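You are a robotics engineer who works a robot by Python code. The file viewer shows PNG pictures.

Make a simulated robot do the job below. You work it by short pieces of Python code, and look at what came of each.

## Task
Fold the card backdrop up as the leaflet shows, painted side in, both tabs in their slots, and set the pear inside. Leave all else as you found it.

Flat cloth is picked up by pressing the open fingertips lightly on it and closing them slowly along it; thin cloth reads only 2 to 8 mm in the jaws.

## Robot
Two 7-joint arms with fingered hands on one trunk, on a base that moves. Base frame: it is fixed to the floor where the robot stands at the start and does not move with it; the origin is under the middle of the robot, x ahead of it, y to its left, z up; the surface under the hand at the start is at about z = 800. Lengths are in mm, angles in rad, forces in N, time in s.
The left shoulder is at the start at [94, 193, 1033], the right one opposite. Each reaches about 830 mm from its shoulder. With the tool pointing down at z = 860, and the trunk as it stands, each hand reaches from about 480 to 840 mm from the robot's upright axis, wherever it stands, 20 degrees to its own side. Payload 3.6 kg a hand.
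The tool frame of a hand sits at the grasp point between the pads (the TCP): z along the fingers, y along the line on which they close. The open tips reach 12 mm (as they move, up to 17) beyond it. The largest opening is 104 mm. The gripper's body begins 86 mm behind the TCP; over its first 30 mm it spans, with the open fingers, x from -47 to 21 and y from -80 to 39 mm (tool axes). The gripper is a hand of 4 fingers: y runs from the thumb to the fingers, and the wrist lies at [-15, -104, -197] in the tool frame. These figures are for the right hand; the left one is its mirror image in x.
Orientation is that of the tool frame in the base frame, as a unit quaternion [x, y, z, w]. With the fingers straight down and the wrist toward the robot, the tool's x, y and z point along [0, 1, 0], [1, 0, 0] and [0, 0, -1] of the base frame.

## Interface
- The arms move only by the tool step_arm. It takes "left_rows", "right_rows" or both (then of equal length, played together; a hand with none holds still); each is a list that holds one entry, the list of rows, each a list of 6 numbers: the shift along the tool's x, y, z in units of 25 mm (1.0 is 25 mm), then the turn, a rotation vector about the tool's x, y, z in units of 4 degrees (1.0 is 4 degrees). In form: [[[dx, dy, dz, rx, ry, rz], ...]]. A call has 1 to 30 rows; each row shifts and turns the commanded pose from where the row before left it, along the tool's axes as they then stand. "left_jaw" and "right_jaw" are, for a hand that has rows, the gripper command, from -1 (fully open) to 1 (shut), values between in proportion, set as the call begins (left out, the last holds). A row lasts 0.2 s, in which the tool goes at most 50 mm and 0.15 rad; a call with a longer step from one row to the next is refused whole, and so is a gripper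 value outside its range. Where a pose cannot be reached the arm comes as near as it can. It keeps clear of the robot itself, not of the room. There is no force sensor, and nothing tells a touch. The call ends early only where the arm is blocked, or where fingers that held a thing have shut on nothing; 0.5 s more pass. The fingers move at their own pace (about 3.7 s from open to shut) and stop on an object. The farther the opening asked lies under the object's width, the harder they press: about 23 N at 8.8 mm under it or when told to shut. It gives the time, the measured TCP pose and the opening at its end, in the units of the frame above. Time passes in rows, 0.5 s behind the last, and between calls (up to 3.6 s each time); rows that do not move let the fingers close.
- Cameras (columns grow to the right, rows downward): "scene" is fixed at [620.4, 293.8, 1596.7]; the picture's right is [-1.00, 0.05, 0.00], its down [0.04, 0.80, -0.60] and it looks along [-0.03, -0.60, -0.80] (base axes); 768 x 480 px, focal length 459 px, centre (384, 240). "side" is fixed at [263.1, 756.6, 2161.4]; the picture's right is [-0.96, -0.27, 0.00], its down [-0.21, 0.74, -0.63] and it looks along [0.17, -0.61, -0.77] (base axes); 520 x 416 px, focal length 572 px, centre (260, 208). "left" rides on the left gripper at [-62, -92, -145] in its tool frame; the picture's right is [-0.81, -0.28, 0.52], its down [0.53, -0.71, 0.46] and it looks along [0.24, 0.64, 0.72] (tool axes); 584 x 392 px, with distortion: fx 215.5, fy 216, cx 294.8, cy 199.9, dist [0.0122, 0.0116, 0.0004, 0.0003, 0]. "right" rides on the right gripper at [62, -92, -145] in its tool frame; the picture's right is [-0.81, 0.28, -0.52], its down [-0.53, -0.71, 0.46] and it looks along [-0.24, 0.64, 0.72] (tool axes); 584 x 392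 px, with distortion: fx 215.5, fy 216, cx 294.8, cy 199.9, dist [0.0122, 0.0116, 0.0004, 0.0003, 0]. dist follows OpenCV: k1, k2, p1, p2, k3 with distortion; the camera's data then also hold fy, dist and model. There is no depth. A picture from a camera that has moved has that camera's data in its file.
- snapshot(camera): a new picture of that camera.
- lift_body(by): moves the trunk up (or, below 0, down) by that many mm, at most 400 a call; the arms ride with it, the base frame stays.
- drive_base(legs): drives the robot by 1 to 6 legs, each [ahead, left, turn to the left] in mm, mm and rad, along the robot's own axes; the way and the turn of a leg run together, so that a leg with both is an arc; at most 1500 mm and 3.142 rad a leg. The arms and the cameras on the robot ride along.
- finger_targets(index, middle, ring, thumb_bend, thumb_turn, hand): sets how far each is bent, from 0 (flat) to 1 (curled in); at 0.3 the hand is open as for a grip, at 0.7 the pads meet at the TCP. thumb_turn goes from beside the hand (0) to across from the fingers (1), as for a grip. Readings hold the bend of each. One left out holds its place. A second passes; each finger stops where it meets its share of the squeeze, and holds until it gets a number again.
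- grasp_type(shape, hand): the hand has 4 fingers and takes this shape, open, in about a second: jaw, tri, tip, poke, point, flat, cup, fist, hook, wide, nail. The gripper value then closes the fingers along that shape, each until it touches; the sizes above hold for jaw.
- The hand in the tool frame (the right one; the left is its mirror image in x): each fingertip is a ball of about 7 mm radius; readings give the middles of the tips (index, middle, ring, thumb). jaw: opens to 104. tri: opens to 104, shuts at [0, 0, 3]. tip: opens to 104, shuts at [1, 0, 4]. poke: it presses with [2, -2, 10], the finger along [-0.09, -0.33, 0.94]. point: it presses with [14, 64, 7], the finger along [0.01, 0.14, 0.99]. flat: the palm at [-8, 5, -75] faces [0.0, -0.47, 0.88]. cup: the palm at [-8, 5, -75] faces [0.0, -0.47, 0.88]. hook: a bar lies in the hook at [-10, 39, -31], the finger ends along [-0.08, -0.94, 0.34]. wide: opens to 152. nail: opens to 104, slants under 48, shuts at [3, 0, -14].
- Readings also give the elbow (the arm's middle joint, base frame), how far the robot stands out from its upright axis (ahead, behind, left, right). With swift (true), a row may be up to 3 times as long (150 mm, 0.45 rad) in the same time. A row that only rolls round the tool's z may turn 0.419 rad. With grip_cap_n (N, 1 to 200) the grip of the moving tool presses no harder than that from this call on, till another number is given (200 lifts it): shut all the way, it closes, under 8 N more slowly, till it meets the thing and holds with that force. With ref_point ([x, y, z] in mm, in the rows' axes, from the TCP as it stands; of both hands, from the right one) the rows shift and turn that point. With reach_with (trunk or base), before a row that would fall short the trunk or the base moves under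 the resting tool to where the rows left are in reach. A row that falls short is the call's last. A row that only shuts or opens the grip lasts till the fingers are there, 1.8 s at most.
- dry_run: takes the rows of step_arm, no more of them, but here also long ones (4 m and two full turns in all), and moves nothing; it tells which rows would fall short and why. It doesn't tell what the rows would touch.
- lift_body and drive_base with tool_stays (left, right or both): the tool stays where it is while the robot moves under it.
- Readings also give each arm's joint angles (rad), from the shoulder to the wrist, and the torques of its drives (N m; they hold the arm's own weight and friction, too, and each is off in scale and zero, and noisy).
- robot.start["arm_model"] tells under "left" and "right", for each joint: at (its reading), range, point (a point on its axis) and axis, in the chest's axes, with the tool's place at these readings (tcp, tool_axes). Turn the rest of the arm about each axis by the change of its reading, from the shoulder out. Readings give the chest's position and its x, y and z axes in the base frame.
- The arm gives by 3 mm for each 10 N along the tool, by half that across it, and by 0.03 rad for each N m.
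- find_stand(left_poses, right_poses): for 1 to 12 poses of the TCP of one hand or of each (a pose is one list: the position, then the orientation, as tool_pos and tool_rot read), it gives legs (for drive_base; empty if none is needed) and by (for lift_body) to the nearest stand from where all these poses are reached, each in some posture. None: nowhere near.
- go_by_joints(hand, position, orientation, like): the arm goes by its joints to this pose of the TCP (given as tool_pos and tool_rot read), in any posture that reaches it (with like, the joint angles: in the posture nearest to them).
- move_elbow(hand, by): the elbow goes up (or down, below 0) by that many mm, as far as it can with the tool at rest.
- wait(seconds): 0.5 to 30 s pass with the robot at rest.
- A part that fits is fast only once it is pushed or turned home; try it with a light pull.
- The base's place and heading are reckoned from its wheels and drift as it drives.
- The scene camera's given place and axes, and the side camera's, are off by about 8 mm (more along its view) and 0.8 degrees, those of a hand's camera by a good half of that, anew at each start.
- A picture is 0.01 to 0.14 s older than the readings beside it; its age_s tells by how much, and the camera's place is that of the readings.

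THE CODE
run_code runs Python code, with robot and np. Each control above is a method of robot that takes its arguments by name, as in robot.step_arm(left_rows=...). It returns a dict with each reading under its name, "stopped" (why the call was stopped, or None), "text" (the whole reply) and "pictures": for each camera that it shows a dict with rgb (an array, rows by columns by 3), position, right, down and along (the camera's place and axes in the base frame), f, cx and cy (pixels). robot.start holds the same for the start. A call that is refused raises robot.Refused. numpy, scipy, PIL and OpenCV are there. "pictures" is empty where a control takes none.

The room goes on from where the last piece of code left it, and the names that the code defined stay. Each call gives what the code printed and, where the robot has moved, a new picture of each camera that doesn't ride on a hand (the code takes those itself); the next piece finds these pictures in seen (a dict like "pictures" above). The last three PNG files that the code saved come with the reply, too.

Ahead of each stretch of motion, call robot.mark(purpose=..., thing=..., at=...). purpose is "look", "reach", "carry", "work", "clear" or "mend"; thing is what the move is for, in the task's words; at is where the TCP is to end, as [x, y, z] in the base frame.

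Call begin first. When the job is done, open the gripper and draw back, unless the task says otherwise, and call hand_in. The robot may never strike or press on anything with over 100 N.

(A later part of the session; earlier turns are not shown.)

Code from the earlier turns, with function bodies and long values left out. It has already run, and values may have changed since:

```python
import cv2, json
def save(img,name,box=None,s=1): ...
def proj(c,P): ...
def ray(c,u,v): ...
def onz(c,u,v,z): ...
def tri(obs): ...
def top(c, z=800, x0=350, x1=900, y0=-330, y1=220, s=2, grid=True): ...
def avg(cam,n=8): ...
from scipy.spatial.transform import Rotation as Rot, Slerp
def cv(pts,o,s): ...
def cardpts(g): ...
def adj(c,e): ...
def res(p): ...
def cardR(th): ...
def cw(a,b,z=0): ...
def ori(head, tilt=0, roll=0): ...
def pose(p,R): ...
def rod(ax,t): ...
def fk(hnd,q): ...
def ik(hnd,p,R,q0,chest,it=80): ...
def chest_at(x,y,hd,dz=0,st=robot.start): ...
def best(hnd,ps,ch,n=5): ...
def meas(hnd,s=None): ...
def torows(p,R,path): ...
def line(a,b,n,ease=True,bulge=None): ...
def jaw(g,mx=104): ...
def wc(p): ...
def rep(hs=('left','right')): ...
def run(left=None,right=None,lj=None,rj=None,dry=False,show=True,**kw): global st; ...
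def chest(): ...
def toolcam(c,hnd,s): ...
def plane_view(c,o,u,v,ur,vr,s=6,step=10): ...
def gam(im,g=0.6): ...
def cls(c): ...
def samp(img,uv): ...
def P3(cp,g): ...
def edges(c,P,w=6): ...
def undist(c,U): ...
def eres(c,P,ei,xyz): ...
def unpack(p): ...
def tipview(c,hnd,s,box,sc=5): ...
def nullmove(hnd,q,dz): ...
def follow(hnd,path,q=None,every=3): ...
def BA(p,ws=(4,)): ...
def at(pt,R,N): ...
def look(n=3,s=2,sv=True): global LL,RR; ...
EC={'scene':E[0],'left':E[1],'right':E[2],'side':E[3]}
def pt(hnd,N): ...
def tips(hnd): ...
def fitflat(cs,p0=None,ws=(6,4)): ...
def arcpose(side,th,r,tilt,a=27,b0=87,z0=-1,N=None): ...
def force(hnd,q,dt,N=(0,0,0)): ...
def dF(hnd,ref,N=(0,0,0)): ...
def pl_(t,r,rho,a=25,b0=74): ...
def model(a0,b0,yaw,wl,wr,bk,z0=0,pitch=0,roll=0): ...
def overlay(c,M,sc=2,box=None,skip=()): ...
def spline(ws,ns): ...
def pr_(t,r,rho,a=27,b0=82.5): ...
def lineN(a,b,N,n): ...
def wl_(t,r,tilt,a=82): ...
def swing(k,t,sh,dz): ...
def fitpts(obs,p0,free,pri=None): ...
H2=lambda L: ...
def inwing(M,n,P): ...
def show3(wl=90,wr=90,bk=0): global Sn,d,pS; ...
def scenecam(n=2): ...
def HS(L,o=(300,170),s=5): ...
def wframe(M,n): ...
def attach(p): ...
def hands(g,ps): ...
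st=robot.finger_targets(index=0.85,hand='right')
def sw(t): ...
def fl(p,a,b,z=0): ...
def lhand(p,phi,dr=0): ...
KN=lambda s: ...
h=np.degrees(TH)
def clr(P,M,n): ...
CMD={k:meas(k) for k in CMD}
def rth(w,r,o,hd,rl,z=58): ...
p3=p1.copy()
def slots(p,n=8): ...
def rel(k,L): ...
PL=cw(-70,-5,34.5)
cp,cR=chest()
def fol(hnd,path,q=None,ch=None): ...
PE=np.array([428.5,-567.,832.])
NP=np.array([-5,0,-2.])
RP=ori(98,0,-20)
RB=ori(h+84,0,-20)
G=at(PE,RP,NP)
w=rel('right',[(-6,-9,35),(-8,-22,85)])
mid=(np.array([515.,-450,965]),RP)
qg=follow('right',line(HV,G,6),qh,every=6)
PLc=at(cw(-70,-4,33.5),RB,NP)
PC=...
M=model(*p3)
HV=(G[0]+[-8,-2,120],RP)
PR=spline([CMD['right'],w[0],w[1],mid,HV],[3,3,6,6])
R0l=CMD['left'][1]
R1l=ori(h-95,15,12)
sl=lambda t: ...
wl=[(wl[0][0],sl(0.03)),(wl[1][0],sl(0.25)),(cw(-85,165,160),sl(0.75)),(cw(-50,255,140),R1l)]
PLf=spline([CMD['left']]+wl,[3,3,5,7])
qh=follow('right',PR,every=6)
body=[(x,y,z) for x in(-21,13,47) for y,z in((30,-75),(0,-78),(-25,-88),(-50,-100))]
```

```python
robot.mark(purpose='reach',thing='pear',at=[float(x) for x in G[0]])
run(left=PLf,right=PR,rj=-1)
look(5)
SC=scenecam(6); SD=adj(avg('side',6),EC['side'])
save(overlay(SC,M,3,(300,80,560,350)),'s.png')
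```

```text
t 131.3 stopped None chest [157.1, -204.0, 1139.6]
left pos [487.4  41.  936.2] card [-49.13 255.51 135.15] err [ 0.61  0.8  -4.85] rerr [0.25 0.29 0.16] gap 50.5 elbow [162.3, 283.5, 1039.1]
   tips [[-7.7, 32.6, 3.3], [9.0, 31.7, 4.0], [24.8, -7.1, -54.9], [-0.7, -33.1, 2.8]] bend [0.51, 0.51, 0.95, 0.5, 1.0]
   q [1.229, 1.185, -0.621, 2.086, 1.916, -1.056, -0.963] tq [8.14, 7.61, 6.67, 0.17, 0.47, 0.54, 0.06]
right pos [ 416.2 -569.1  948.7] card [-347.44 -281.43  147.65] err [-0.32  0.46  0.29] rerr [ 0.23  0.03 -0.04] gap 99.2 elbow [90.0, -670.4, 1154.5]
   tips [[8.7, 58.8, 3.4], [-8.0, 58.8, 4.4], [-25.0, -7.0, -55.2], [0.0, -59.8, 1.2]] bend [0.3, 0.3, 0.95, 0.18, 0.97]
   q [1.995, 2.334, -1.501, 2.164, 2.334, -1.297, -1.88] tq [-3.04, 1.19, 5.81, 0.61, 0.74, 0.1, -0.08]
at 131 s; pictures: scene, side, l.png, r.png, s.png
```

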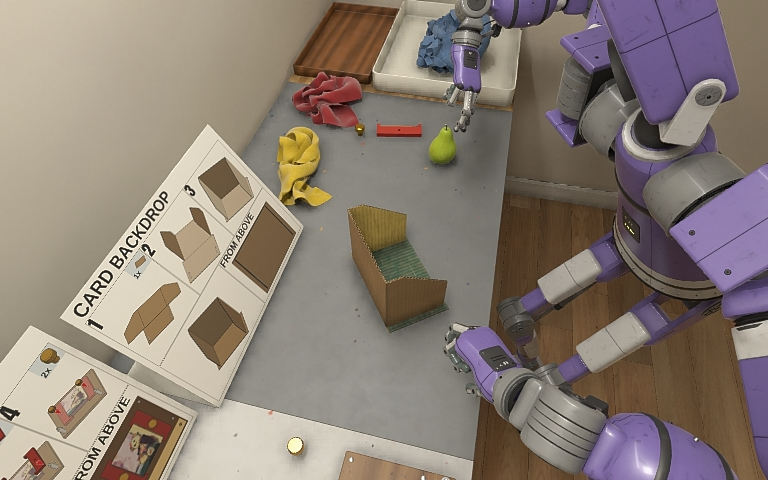

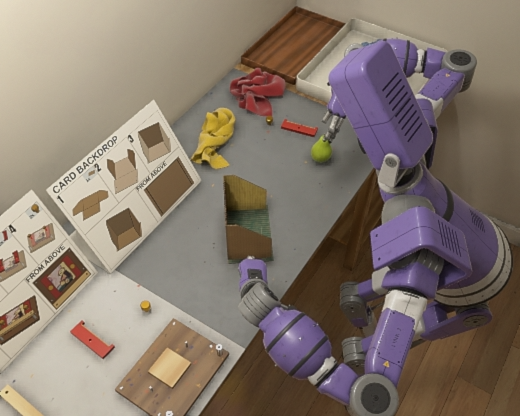

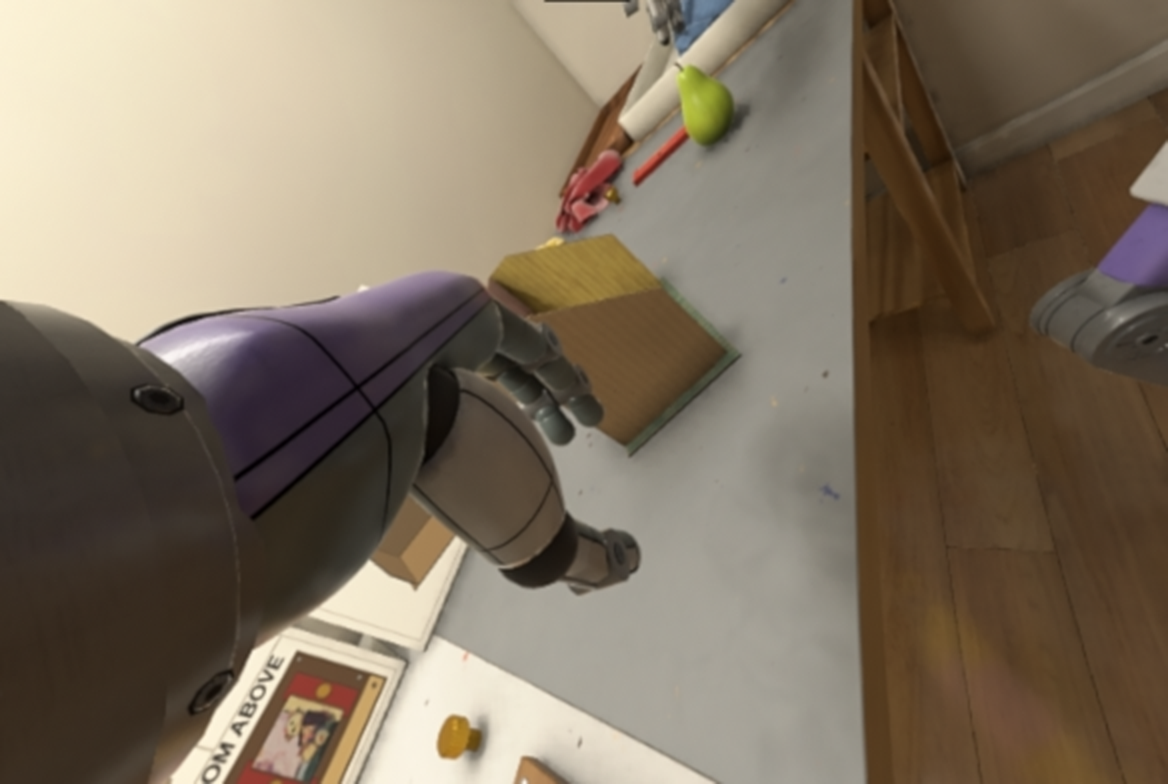

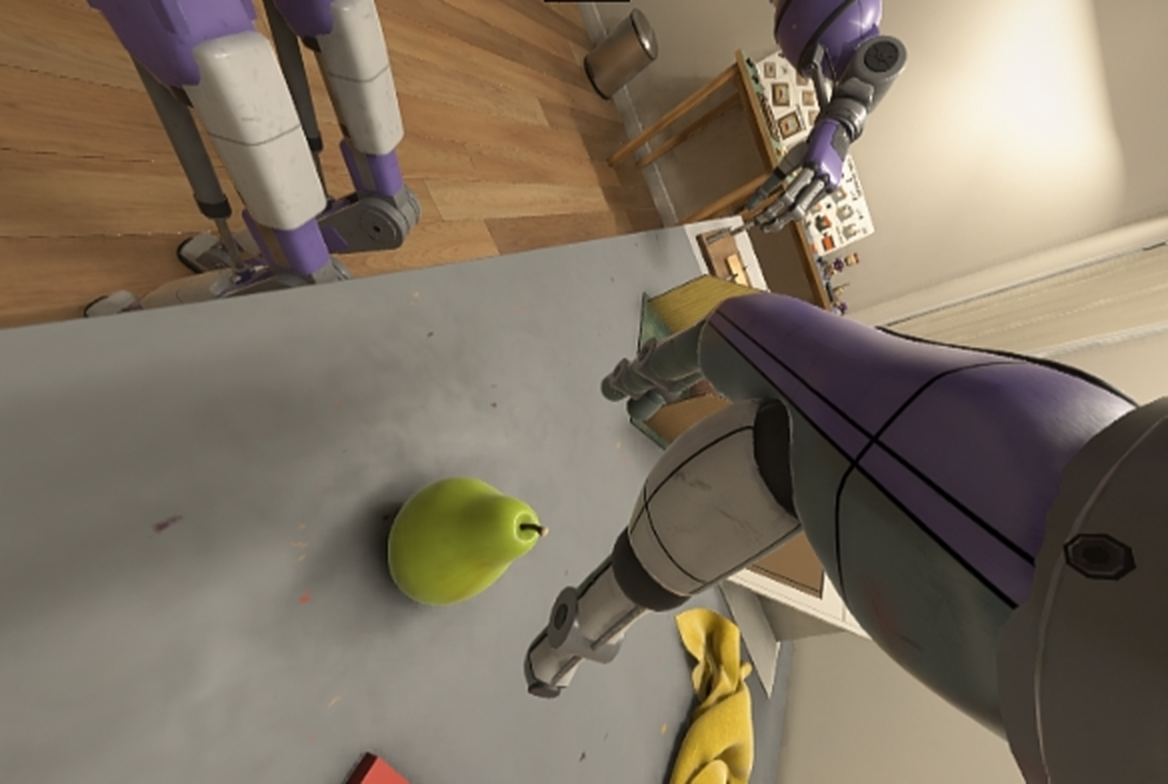

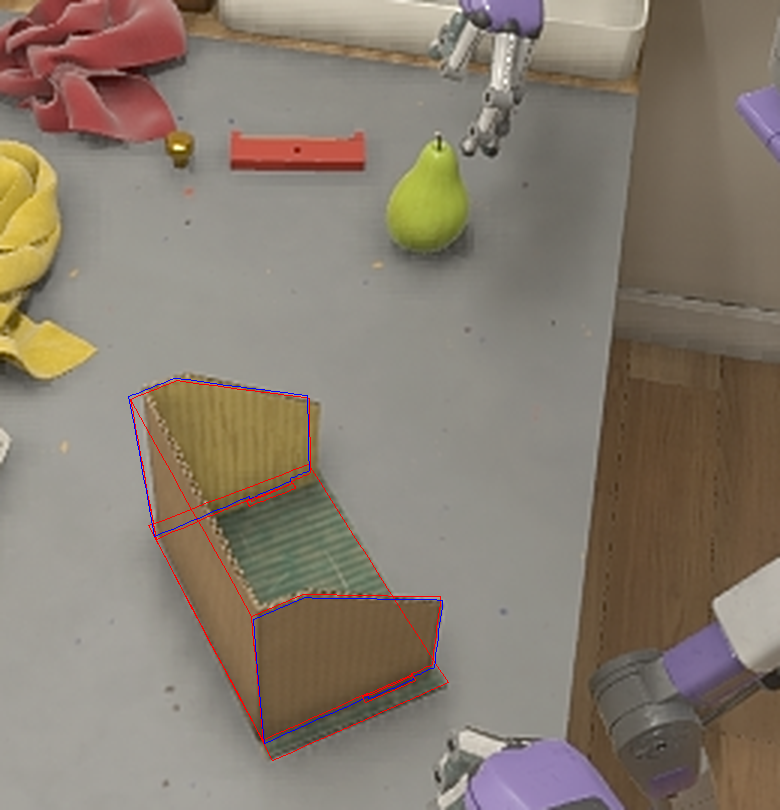

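```python
def pearc(c,guess,rad):
    u,v=proj(c,guess);s=4
    im=cv2.resize(c['rgb'],None,fx=s,fy=s,interpolation=cv2.INTER_CUBIC).astype(float)
    m=((im[...,1]-im[...,2])/(im[...,1]+10)>0.33)&(im[...,1]>0.92*im[...,0])
    yy,xx=np.indices(m.shape);m&=np.hypot(xx/s-u,yy/s-v)<rad
    cs,_=cv2.findContours(m.astype(np.uint8),cv2.RETR_EXTERNAL,cv2.CHAIN_APPROX_NONE)
    return (max(cs,key=cv2.contourArea)[:,0]+.5)/s-.5
top,e=tri([(RR,544/2-.5,531/2-.5),(SC,415+377/12-.5,112+150/12-.5),(LL,676/2-.5,64/2-.5)]);print('stem',top,e)
O=[]
for c,rad in((RR,60),(SC,25),(LL,25),(SD,12)):
    K=pearc(c,PE,rad);u=proj(c,PE);d=proj(c,top)-u;d/=np.linalg.norm(d)
    K=K[(K-u)@d<0.15*np.linalg.norm(K-u,axis=1)]
    D=np.array([ray(c,*k) for k in K]);x=np.linalg.lstsq(D,np.ones(len(D)),rcond=None)[0];ca=1/np.linalg.norm(x);ax=x*ca
    O.append((c,ax,np.sqrt(1-ca*ca)))
    print([((c['position']+ax*(z-c['position'][2])/ax[2]).round(1),round(O[-1][2]*(z-c['position'][2])/ax[2],1)) for z in(828,832,836)])
print(tri([(c,*proj(c,c['position']+300*ax)) for c,ax,_ in O[:3]]))
obs=[(SC,[('floor',0,(300+270/3,80+757/3)),('floor',1,(300+447/3,80+682/3)),('Lo',6,(300+442/3,80+602/3)),('Lo',8,(300+258/3,80+614/3)),('Ri',6,(300+320/3,80+403/3)),('Ri',8,(300+143/3,80+388/3))]),
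     (LL,[('floor',0,(631/2,457/2)),('floor',1,(741/2,355/2)),('Lo',6,(664/2,288/2)),('Ri',6,(611/2,235/2))]),
     (RR,[('floor',1,(643/2,293/2)),('floor',2,(631/2,422/2)),('Li',6,(706/2,275/2))])]
p4,cs=fitpts(obs,[-3,-5,-1,89.3,89.3,90,0,0,0],[0,1,2,5]);M=model(*p4)
save(overlay(cs[0],M,5,(330,190,470,345)),'s.png');save(overlay(cs[1],M,5,(230,100,390,240)),'l.png');save(overlay(cs[2],M,5,(280,120,440,330)),'r.png')
```

```text
stem [ 427.95 -573.16  908.7 ] [array([0. , 0.6]), array([-0.1,  0.5]), array([-0. , -0.5])]
[(array([ 430.7, -569.6,  828. ]), np.float64(33.8)), (array([ 428.8, -571.4,  832. ]), np.float64(33.2)), (array([ 426.8, -573.1,  836. ]), np.float64(32.7))]
[(array([ 430.2, -573.7,  828. ]), np.float64(33.6)), (array([ 431.2, -569.3,  832. ]), np.float64(33.5)), (array([ 432.1, -564.8,  836. ]), np.float64(33.3))]
[(array([ 432.4, -572.4,  828. ]), np.float64(31.3)), (array([ 431.2, -558.9,  832. ]), np.float64(30.7)), (array([ 430. , -545.4,  836. ]), np.float64(30.1))]
[(array([ 427.2, -571.9,  828. ]), np.float64(33.2)), (array([ 426.7, -568. ,  832. ]), np.float64(33.1)), (array([ 426.2, -564. ,  836. ]), np.float64(33.0))]
(array([ 431.04, -570.54,  829.29]), [array([0.4, 0.8]), array([-0.1,  0.5]), array([ 0.2, -0.6])])
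[-2.01 -7.81 -1.4  89.3  89.3  89.91  0.    0.    0.  ] cost 5.3 [-0.01  0.08 -0.08 -0.08 -0.05  0.04 -0.21 -0.38 -0.24  0.12 -0.03 -0.    0.4   0.01 -0.19  0.03  0.17  0.02]
at 131 s; pictures: s.png, l.png, r.png
```

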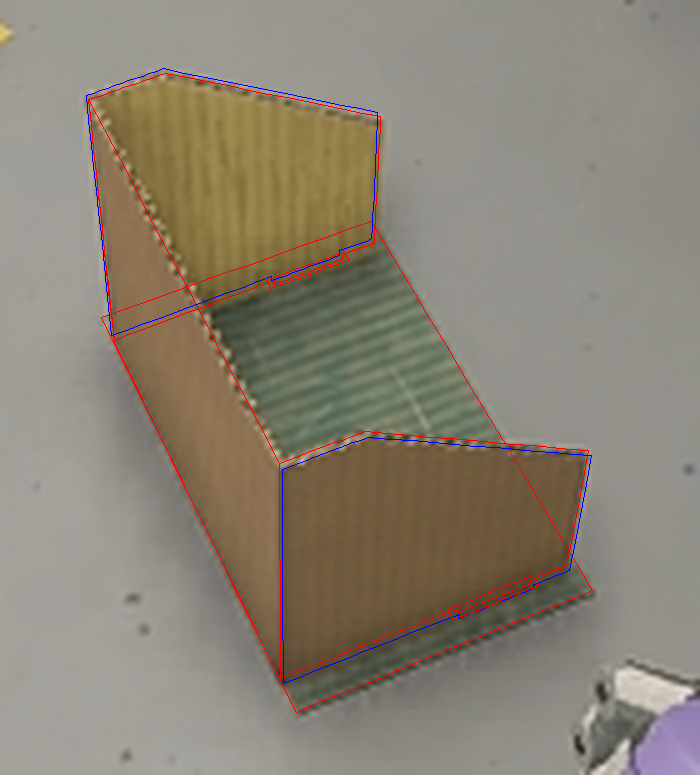

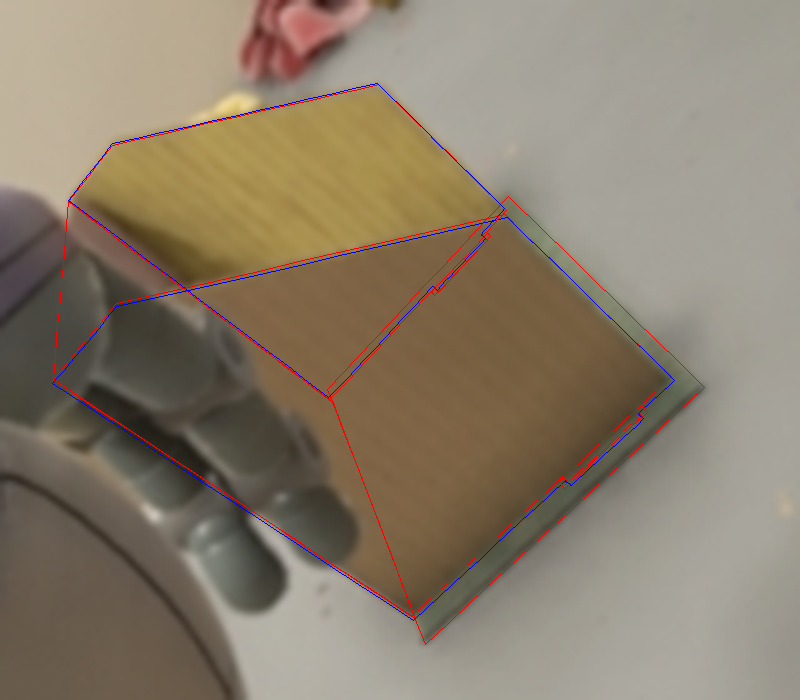

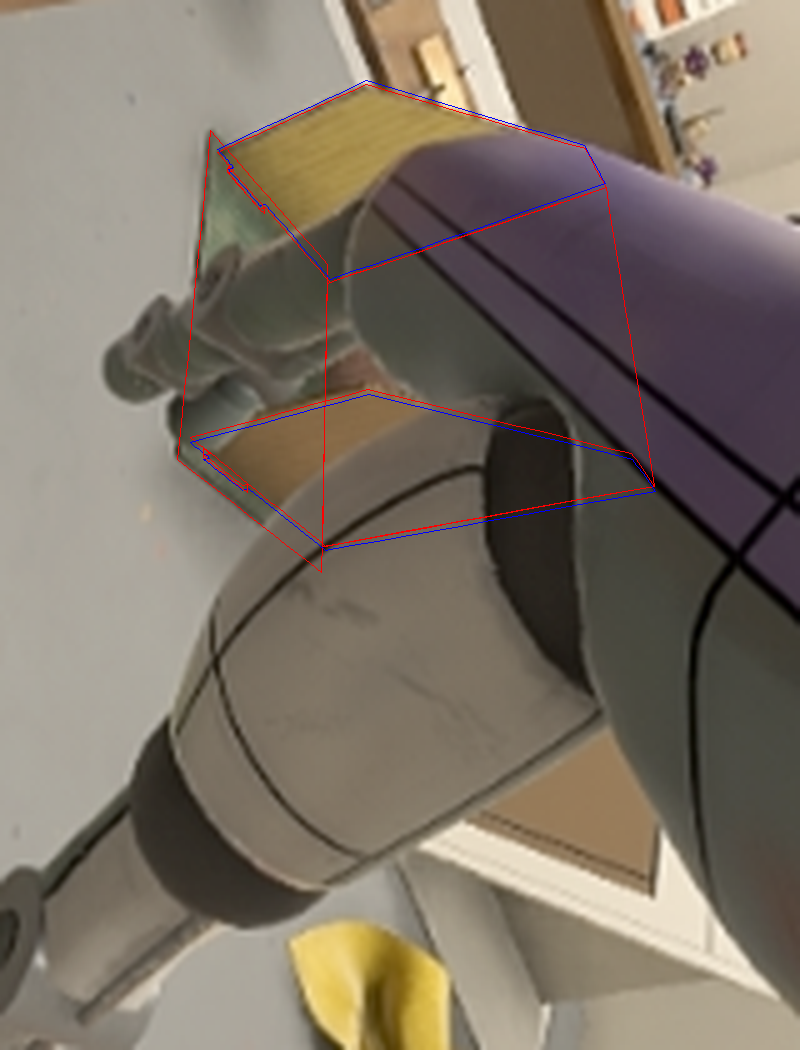

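```python
PE=np.array([430.3,-570.5,829.5]);NP=np.array([-5,0,1.]);TOP=top
RP=ori(104,0,-33);RB=ori(h+88,0,-33)
G=at(PE,RP,NP);print('stem in tool',RP.inv().apply(TOP-G[0]))
PG=spline([CMD['right'],(G[0]+[-10,-2,55],RP),G],[5,5])
qg=follow('right',PG)
PLp=fl(p4,-67,0)+[0,0,31];print(PLp,wc(PLp))
PLc=at(PLp,RB,NP)
PC=spline([G,(G[0]+[8,5,60],RP),(np.array([530.,-440,985]),RP),(cw(-85,-100,200),RB),(cw(-72,-12,150),RB),PLc],[3,7,5,4,7])
follow('right',PC,qg,every=2)
print([RP.inv().apply(TOP-p).round() for p,R in PG])
run(right=PG,dry=True)
print(robot.dry_run(right_rows=[torows(*CMD['right'],PG[4::5]+PC)])['text'])
```

```text
stem in tool [-45.68  -2.01 -67.02]
right 0 [ 2.01  2.34 -1.53  2.16  2.32 -1.28 -1.92] 0.0 0.22 elbow [  86. -670. 1150.] wrist [ 375. -682. 1133.]
right 3 [ 2.13  2.4  -1.77  2.14  2.28 -1.21 -2.23] 0.0 0.16 elbow [  68. -662. 1118.] wrist [ 352. -696. 1073.]
right 6 [ 2.19  2.38 -1.94  2.09  2.23 -1.14 -2.34] 0.0 0.19 elbow [  75. -664. 1104.] wrist [ 353. -697. 1028.]
right 9 [ 2.22  2.34 -2.04  2.05  2.21 -1.08 -2.37] 0.0 0.23 elbow [  86. -669. 1095.] wrist [ 359. -696. 1001.]
[ 568.76 -208.51  832.05] [-68.99  -6.17  31.  ]
right 1 [ 2.18  2.35 -1.9   2.1   2.24 -1.14 -2.29] 0.0 0.22 elbow [  83. -668. 1105.] wrist [ 363. -694. 1038.]
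right 3 [ 2.16  2.34 -1.76  2.14  2.28 -1.17 -2.18] 0.0 0.23 elbow [  87. -671. 1115.] wrist [ 374. -685. 1078.]
right 5 [ 2.14  2.25 -1.64  2.21  2.29 -1.13 -2.01] 0.0 0.31 elbow [ 111. -681. 1122.] wrist [ 400. -655. 1112.]
right 7 [ 2.12  2.1  -1.53  2.26  2.25 -1.05 -1.79] 0.0 0.25 elbow [ 156. -694. 1130.] wrist [ 433. -611. 1141.]
right 9 [ 2.09  1.93 -1.44  2.28  2.18 -0.97 -1.57] 0.0 0.23 elbow [ 209. -700. 1135.] wrist [ 463. -564. 1159.]
right 11 [ 2.07  1.72 -1.39  2.26  2.07 -0.93 -1.39] 0.0 0.25 elbow [ 275. -695. 1135.] wrist [ 498. -514. 1168.]
right 13 [ 2.07  1.49 -1.37  2.2   1.97 -0.92 -1.24] 0.0 0.31 elbow [ 344. -675. 1133.] wrist [ 532. -458. 1174.]
right 15 [ 2.08  1.33 -1.39  2.23  1.82 -0.87 -1.04] 0.0 0.29 elbow [ 387. -652. 1131.] wrist [ 534. -406. 1170.]
right 17 [ 2.04  1.2  -1.45  2.29  1.57 -0.79 -0.8 ] 0.0 0.23 elbow [ 420. -627. 1123.] wrist [ 520. -356. 1141.]
right 19 [ 1.98  1.17 -1.5   2.3   1.42 -0.73 -0.73] 0.0 0.22 elbow [ 427. -621. 1112.] wrist [ 515. -345. 1107.]
right 21 [ 1.88  1.15 -1.56  2.28  1.28 -0.65 -0.71] 0.0 0.24 elbow [ 428. -618. 1095.] wrist [ 513. -343. 1063.]
right 23 [ 1.79  1.13 -1.61  2.24  1.16 -0.57 -0.69] 0.0 0.28 elbow [ 430. -613. 1078.] wrist [ 512. -342. 1022.]
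right 25 [ 1.75  1.11 -1.62  2.21  1.11 -0.54 -0.68] 0.0 0.3 elbow [ 430. -611. 1071.] wrist [ 512. -341. 1004.]
[array([10., -6., 35.]), array([ 3., -5., 25.]), array([-6., -4., 11.]), array([-16.,  -3.,  -3.]), array([-24.,  -2., -15.]), array([-31.,  -2., -27.]), array([-37.,  -2., -41.]), array([-41.,  -2., -54.]), array([-45.,  -2., -63.]), array([-46.,  -2., -67.])]
every row is in reach
right fingertips at the last pose, as now bent (base frame): [[405.0, -515.0, 821.0], [420.0, -511.0, 829.0], [418.0, -580.0, 888.0], [440.0, -629.0, 827.0]]
every row is in reach
right fingertips at the last pose, as now bent (base frame): [[537.0, -156.0, 823.0], [551.0, -151.0, 831.0], [558.0, -219.0, 890.0], [585.0, -266.0, 829.0]]
at 131 s; pictures: scene, side
```

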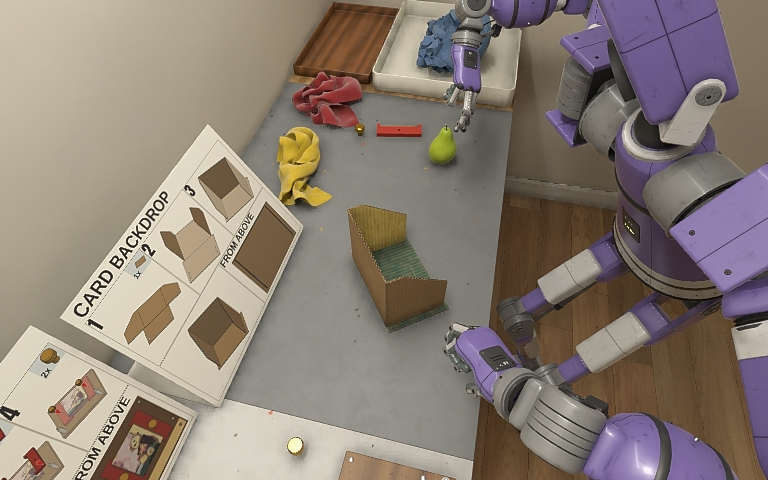

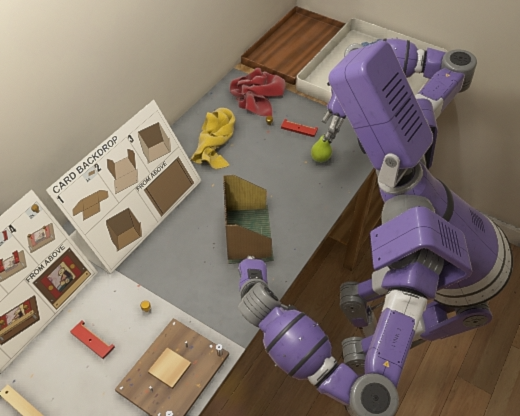

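```python
robot.mark(purpose='reach',thing='pear',at=[float(x) for x in G[0]])
st=robot.grasp_type(shape='jaw',hand='right');print(st['stopped'],st['right_fingertips'],st['right_tool_pos'])
if st['right_fingertips'][2][1]>25:
    run(right=PG,rj=jaw(92))
look(4)
SC=scenecam(4);save(SC['rgb'],'s.png',(395,60,515,180),7)
save(LL['rgb'],'l.png',(300,0,400,90),9)
```

```text
None [[5.8, 58.7, 2.9], [-10.9, 58.3, 4.0], [-26.6, 50.4, 3.1], [0.0, -59.8, 1.2]] [416.5, -568.9, 948.8]
t 134.5 stopped None chest [157.2, -204.1, 1139.6]
right pos [ 424.8 -570.7  826.9] card [-340.1  -286.18   25.85] err [-0.9   0.95 -0.72] rerr [-0.12  0.1   0.1 ] gap 92.5 elbow [85.6, -669.1, 1094.6]
   tips [[6.8, 53.2, 3.6], [-11.2, 52.5, 4.1], [-26.4, 53.4, 1.1], [-0.3, -54.2, 3.0]] bend [0.35, 0.34, 0.34, 0.34, 0.98]
   q [2.208, 2.335, -2.032, 2.053, 2.211, -1.077, -2.377] tq [-2.92, -0.87, 5.59, 2.33, 0.79, -0.04, -0.09]
at 135 s; pictures: scene, side, r.png, s.png, l.png
```

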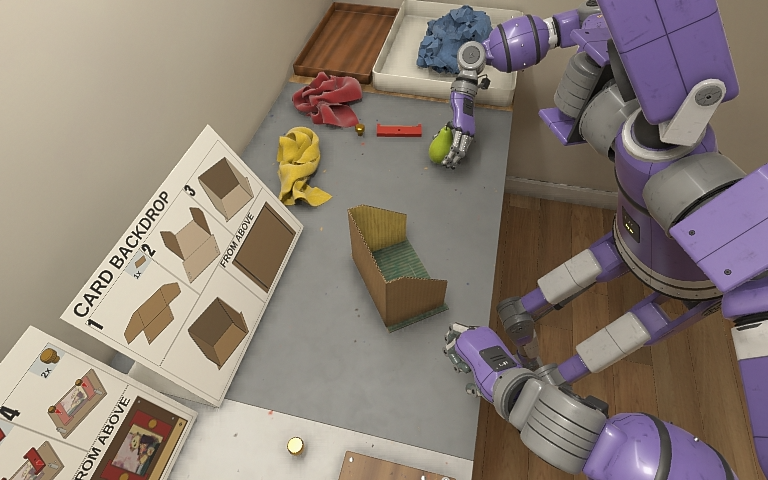

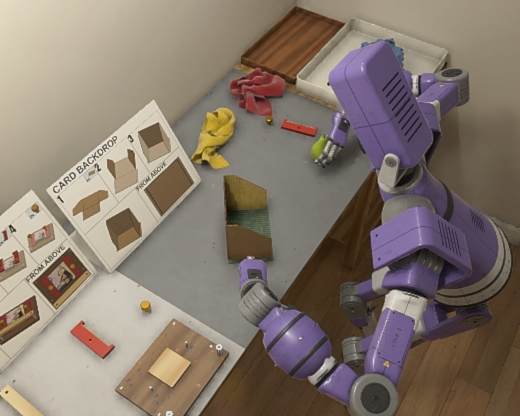

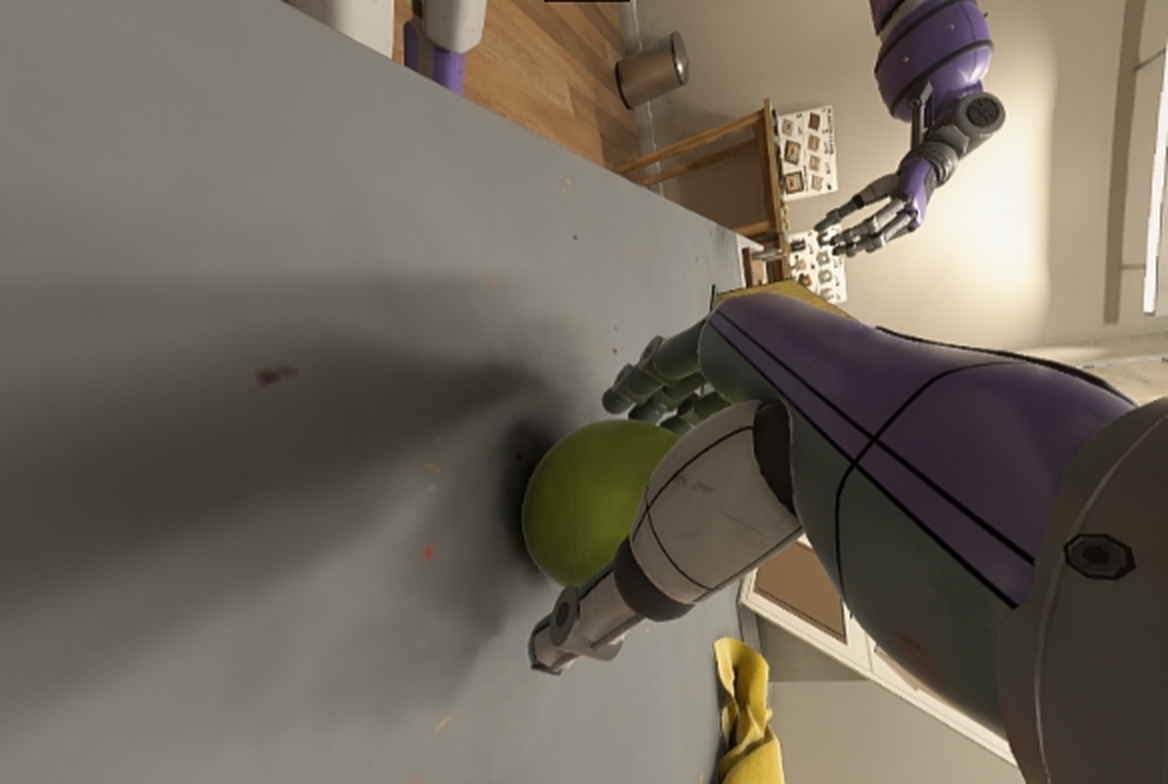

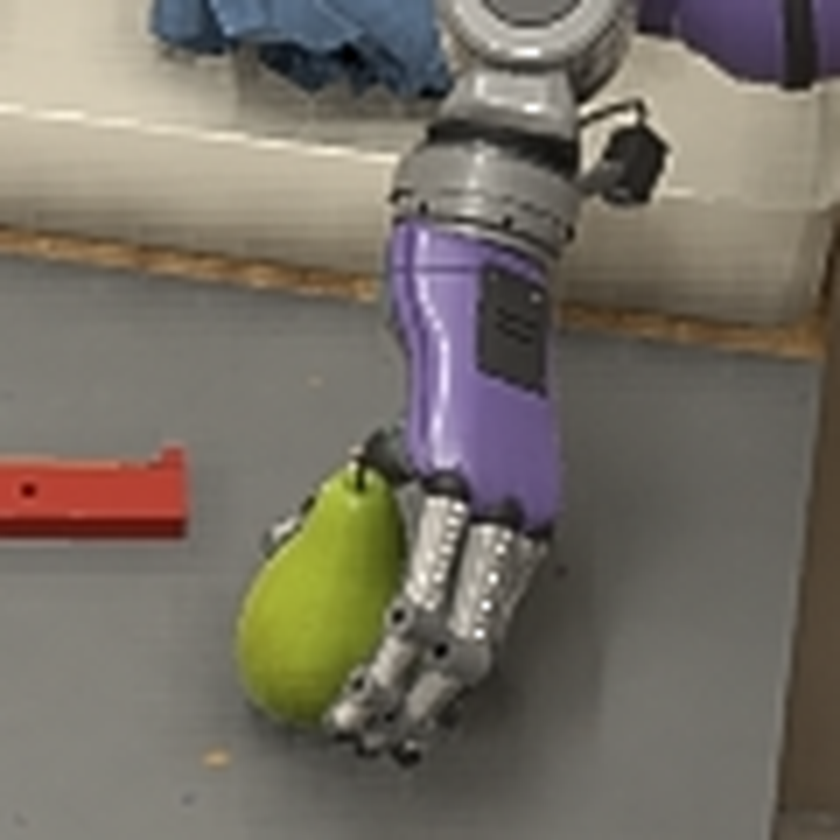

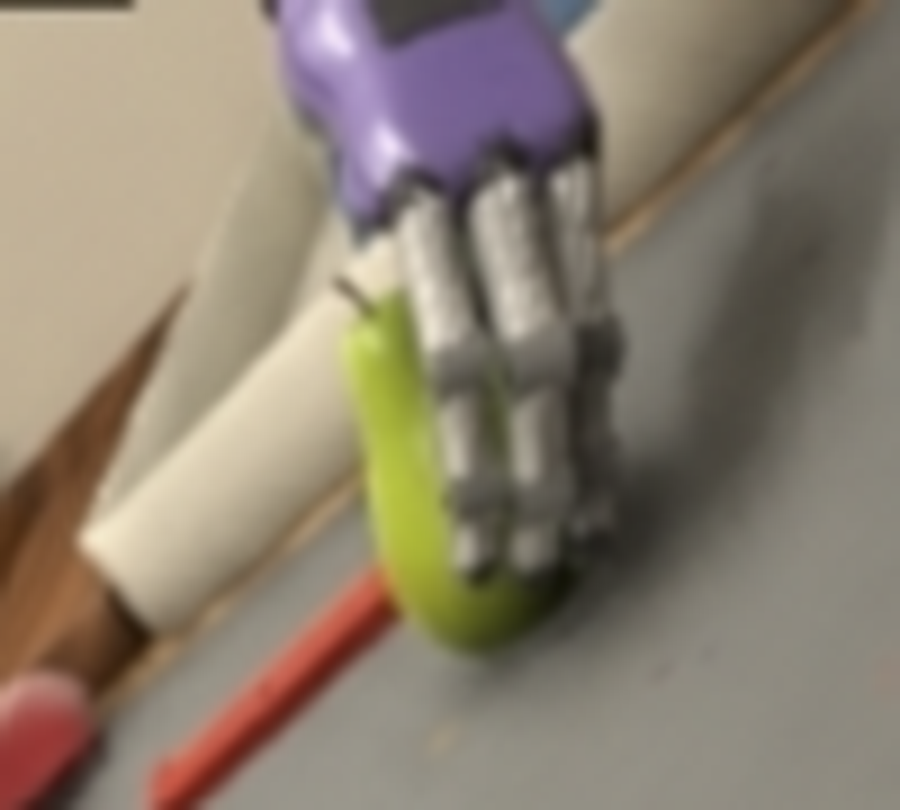

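```python
def sph(c,K,r=33.5):
    D=np.array([ray(c,u/2-.5,v/2-.5) for u,v in K]);x=np.linalg.lstsq(D,np.ones(len(D)),rcond=None)[0];ca=1/np.linalg.norm(x)
    return c['position']+x*ca*r/np.sqrt(1-ca*ca)
pm,Rm=meas('right')
K=[(580,429),(560,441),(532,475),(523,515),(532,556),(560,584)]
print(Rm.inv().apply(sph(RR,K)-pm),Rm.inv().apply(PE-pm))
dd=[np.linalg.norm(np.cross(ray(RR,u/2-.5,v/2-.5),PE-RR['position'])) for u,v in K];print(np.round(dd,1))
Rpre=RR;stE=st
if max(abs(np.array(dd)-33))<3.5:
    run(right=rel('right',[(0,0,0)]*3),rj=1,grip_cap_n=12)
    look(3);SC=scenecam(3);save(SC['rgb'],'s.png',(395,60,515,180),7);save(LL['rgb'],'l.png',(300,0,400,90),9)
```

```text
[-3.49 -3.24  1.13] [-5.93 -1.15  0.74]
[34.5 34.6 35.6 36.5 37.1 35.5]
at 135 s; pictures: none, as the robot has not moved
```

```python
G2=(G[0]+RP.apply([0,-2,0]),RP)
run(right=[G2]*3,rj=1,grip_cap_n=12)
look(3);SC=scenecam(3);save(SC['rgb'],'s.png',(395,60,515,180),7);save(LL['rgb'],'l.png',(300,0,400,90),9)
```

```text
t 135.6 stopped None chest [157.1, -204.0, 1139.6]
right pos [ 425.4 -572.2  828.4] card [-340.12 -287.8    27.35] err [-0.79  1.39  0.78] rerr [-0.12  0.1   0.1 ] gap 68.9 elbow [85.6, -669.1, 1094.6]
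   tips [[5.6, 37.0, 3.9], [-10.9, 40.6, 3.9], [-27.9, 44.3, 2.0], [0.0, -43.2, 2.6]] bend [0.47, 0.45, 0.42, 0.41, 0.99]
   q [2.208, 2.335, -2.03, 2.047, 2.215, -1.082, -2.381] tq [-3.21, -0.79, 5.47, 2.2, 0.73, 0.02, -0.09]
at 136 s; pictures: scene, side, r.png, s.png, l.png
```

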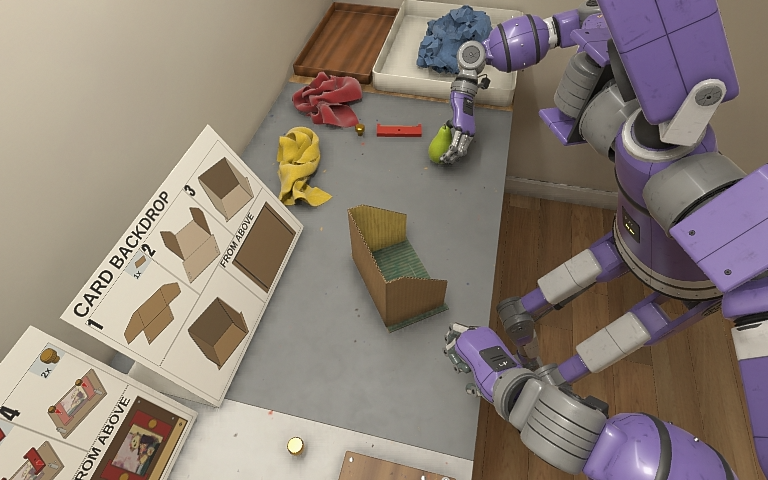

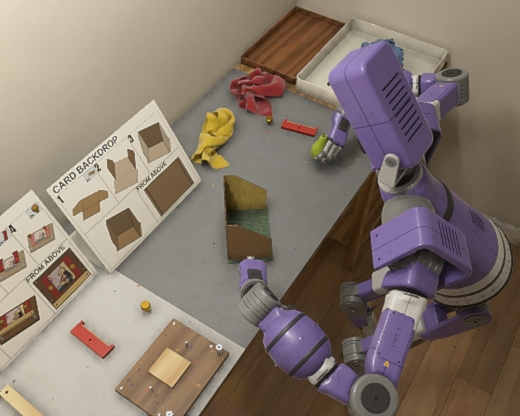

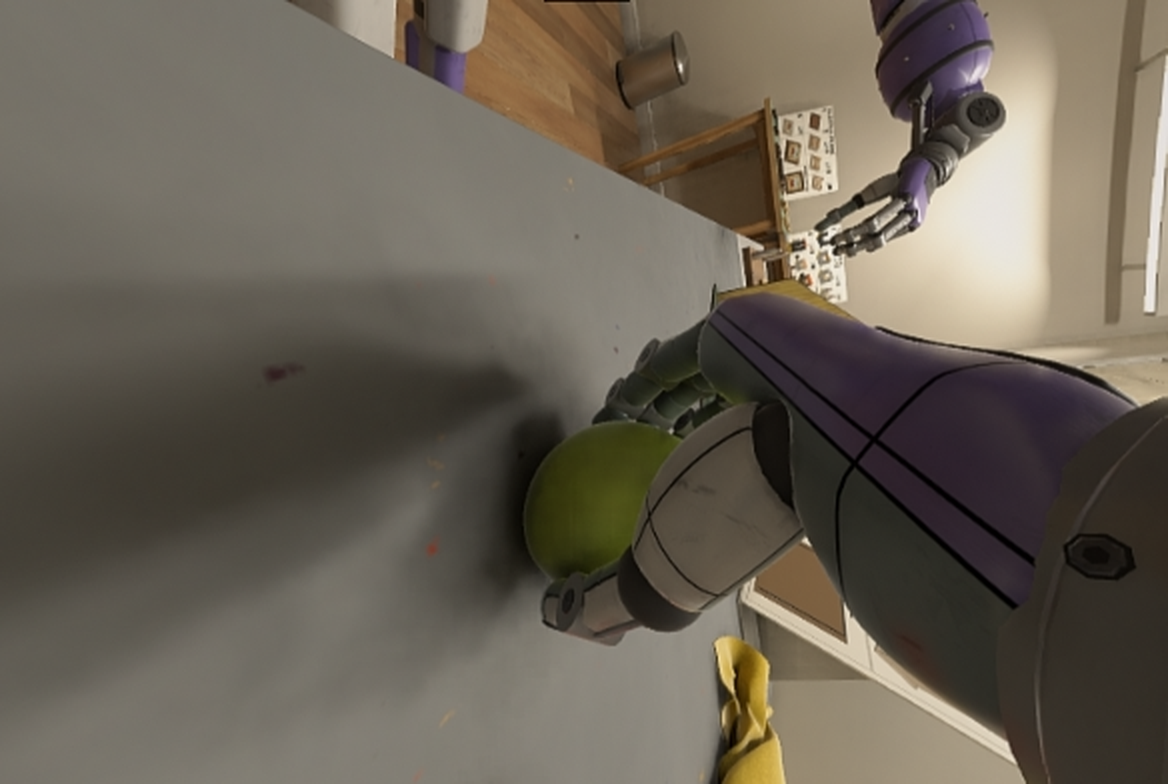

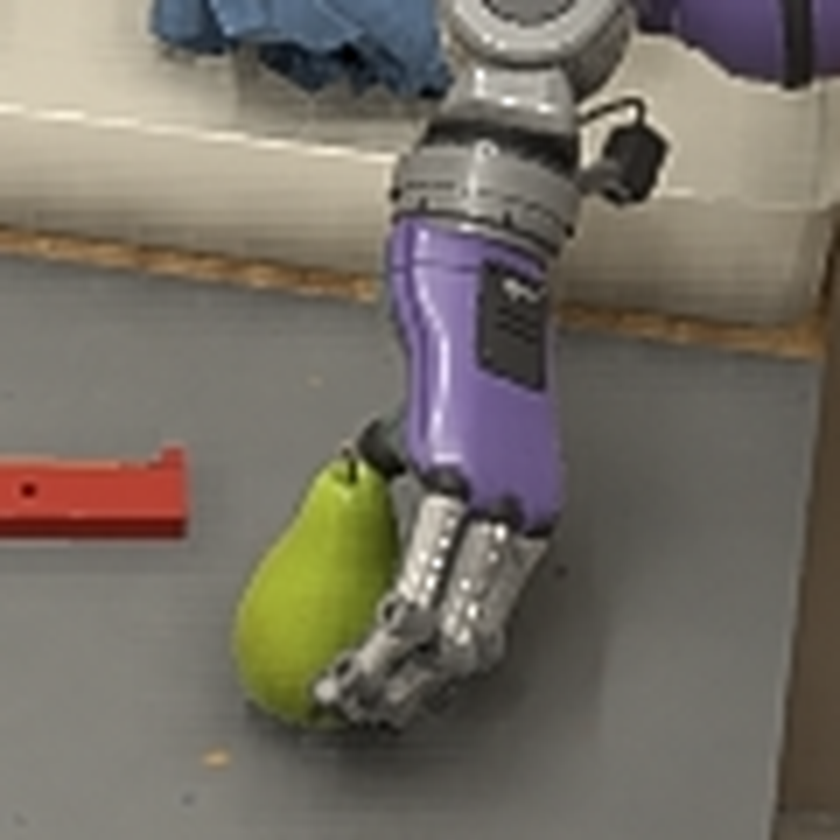

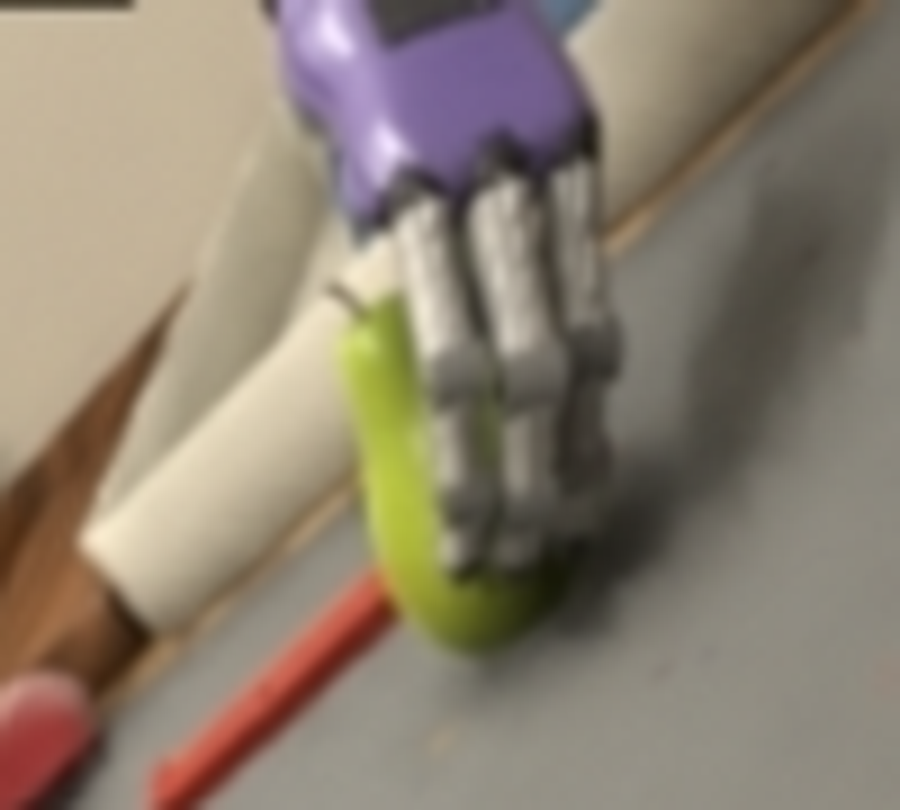

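```python
Rgr=RR
robot.mark(purpose='carry',thing='pear',at=[float(x) for x in PLc[0]])
run(right=[(G2[0]+[z*.1,z*.05,z],RP) for z in(0,2,7,15,24)])
look(3);SC=scenecam(3);save(SC['rgb'],'s.png',(395,60,515,180),7);save(LL['rgb'],'l.png',(300,0,400,90),9)
print(dF('right',stE))
```

```text
t 137.4 stopped None chest [157.2, -204.1, 1139.6]
right pos [ 427.  -571.9  852.1] card [-338.52 -288.13   51.05] err [-1.59  0.49  0.48] rerr [-0.12  0.1   0.1 ] gap 53.6 elbow [83.1, -667.8, 1105.4]
   tips [[5.6, 32.3, 3.7], [-10.9, 33.7, 3.9], [-28.3, 29.6, 1.6], [1.1, -35.4, 3.3]] bend [0.5, 0.49, 0.53, 0.49, 1.0]
   q [2.18, 2.344, -1.939, 2.077, 2.236, -1.117, -2.328] tq [-2.85, -0.19, 5.96, 2.25, 1.16, -0.07, -0.15]
[-0.58  0.01  2.74]
at 137 s; pictures: scene, side, r.png, s.png, l.png
```

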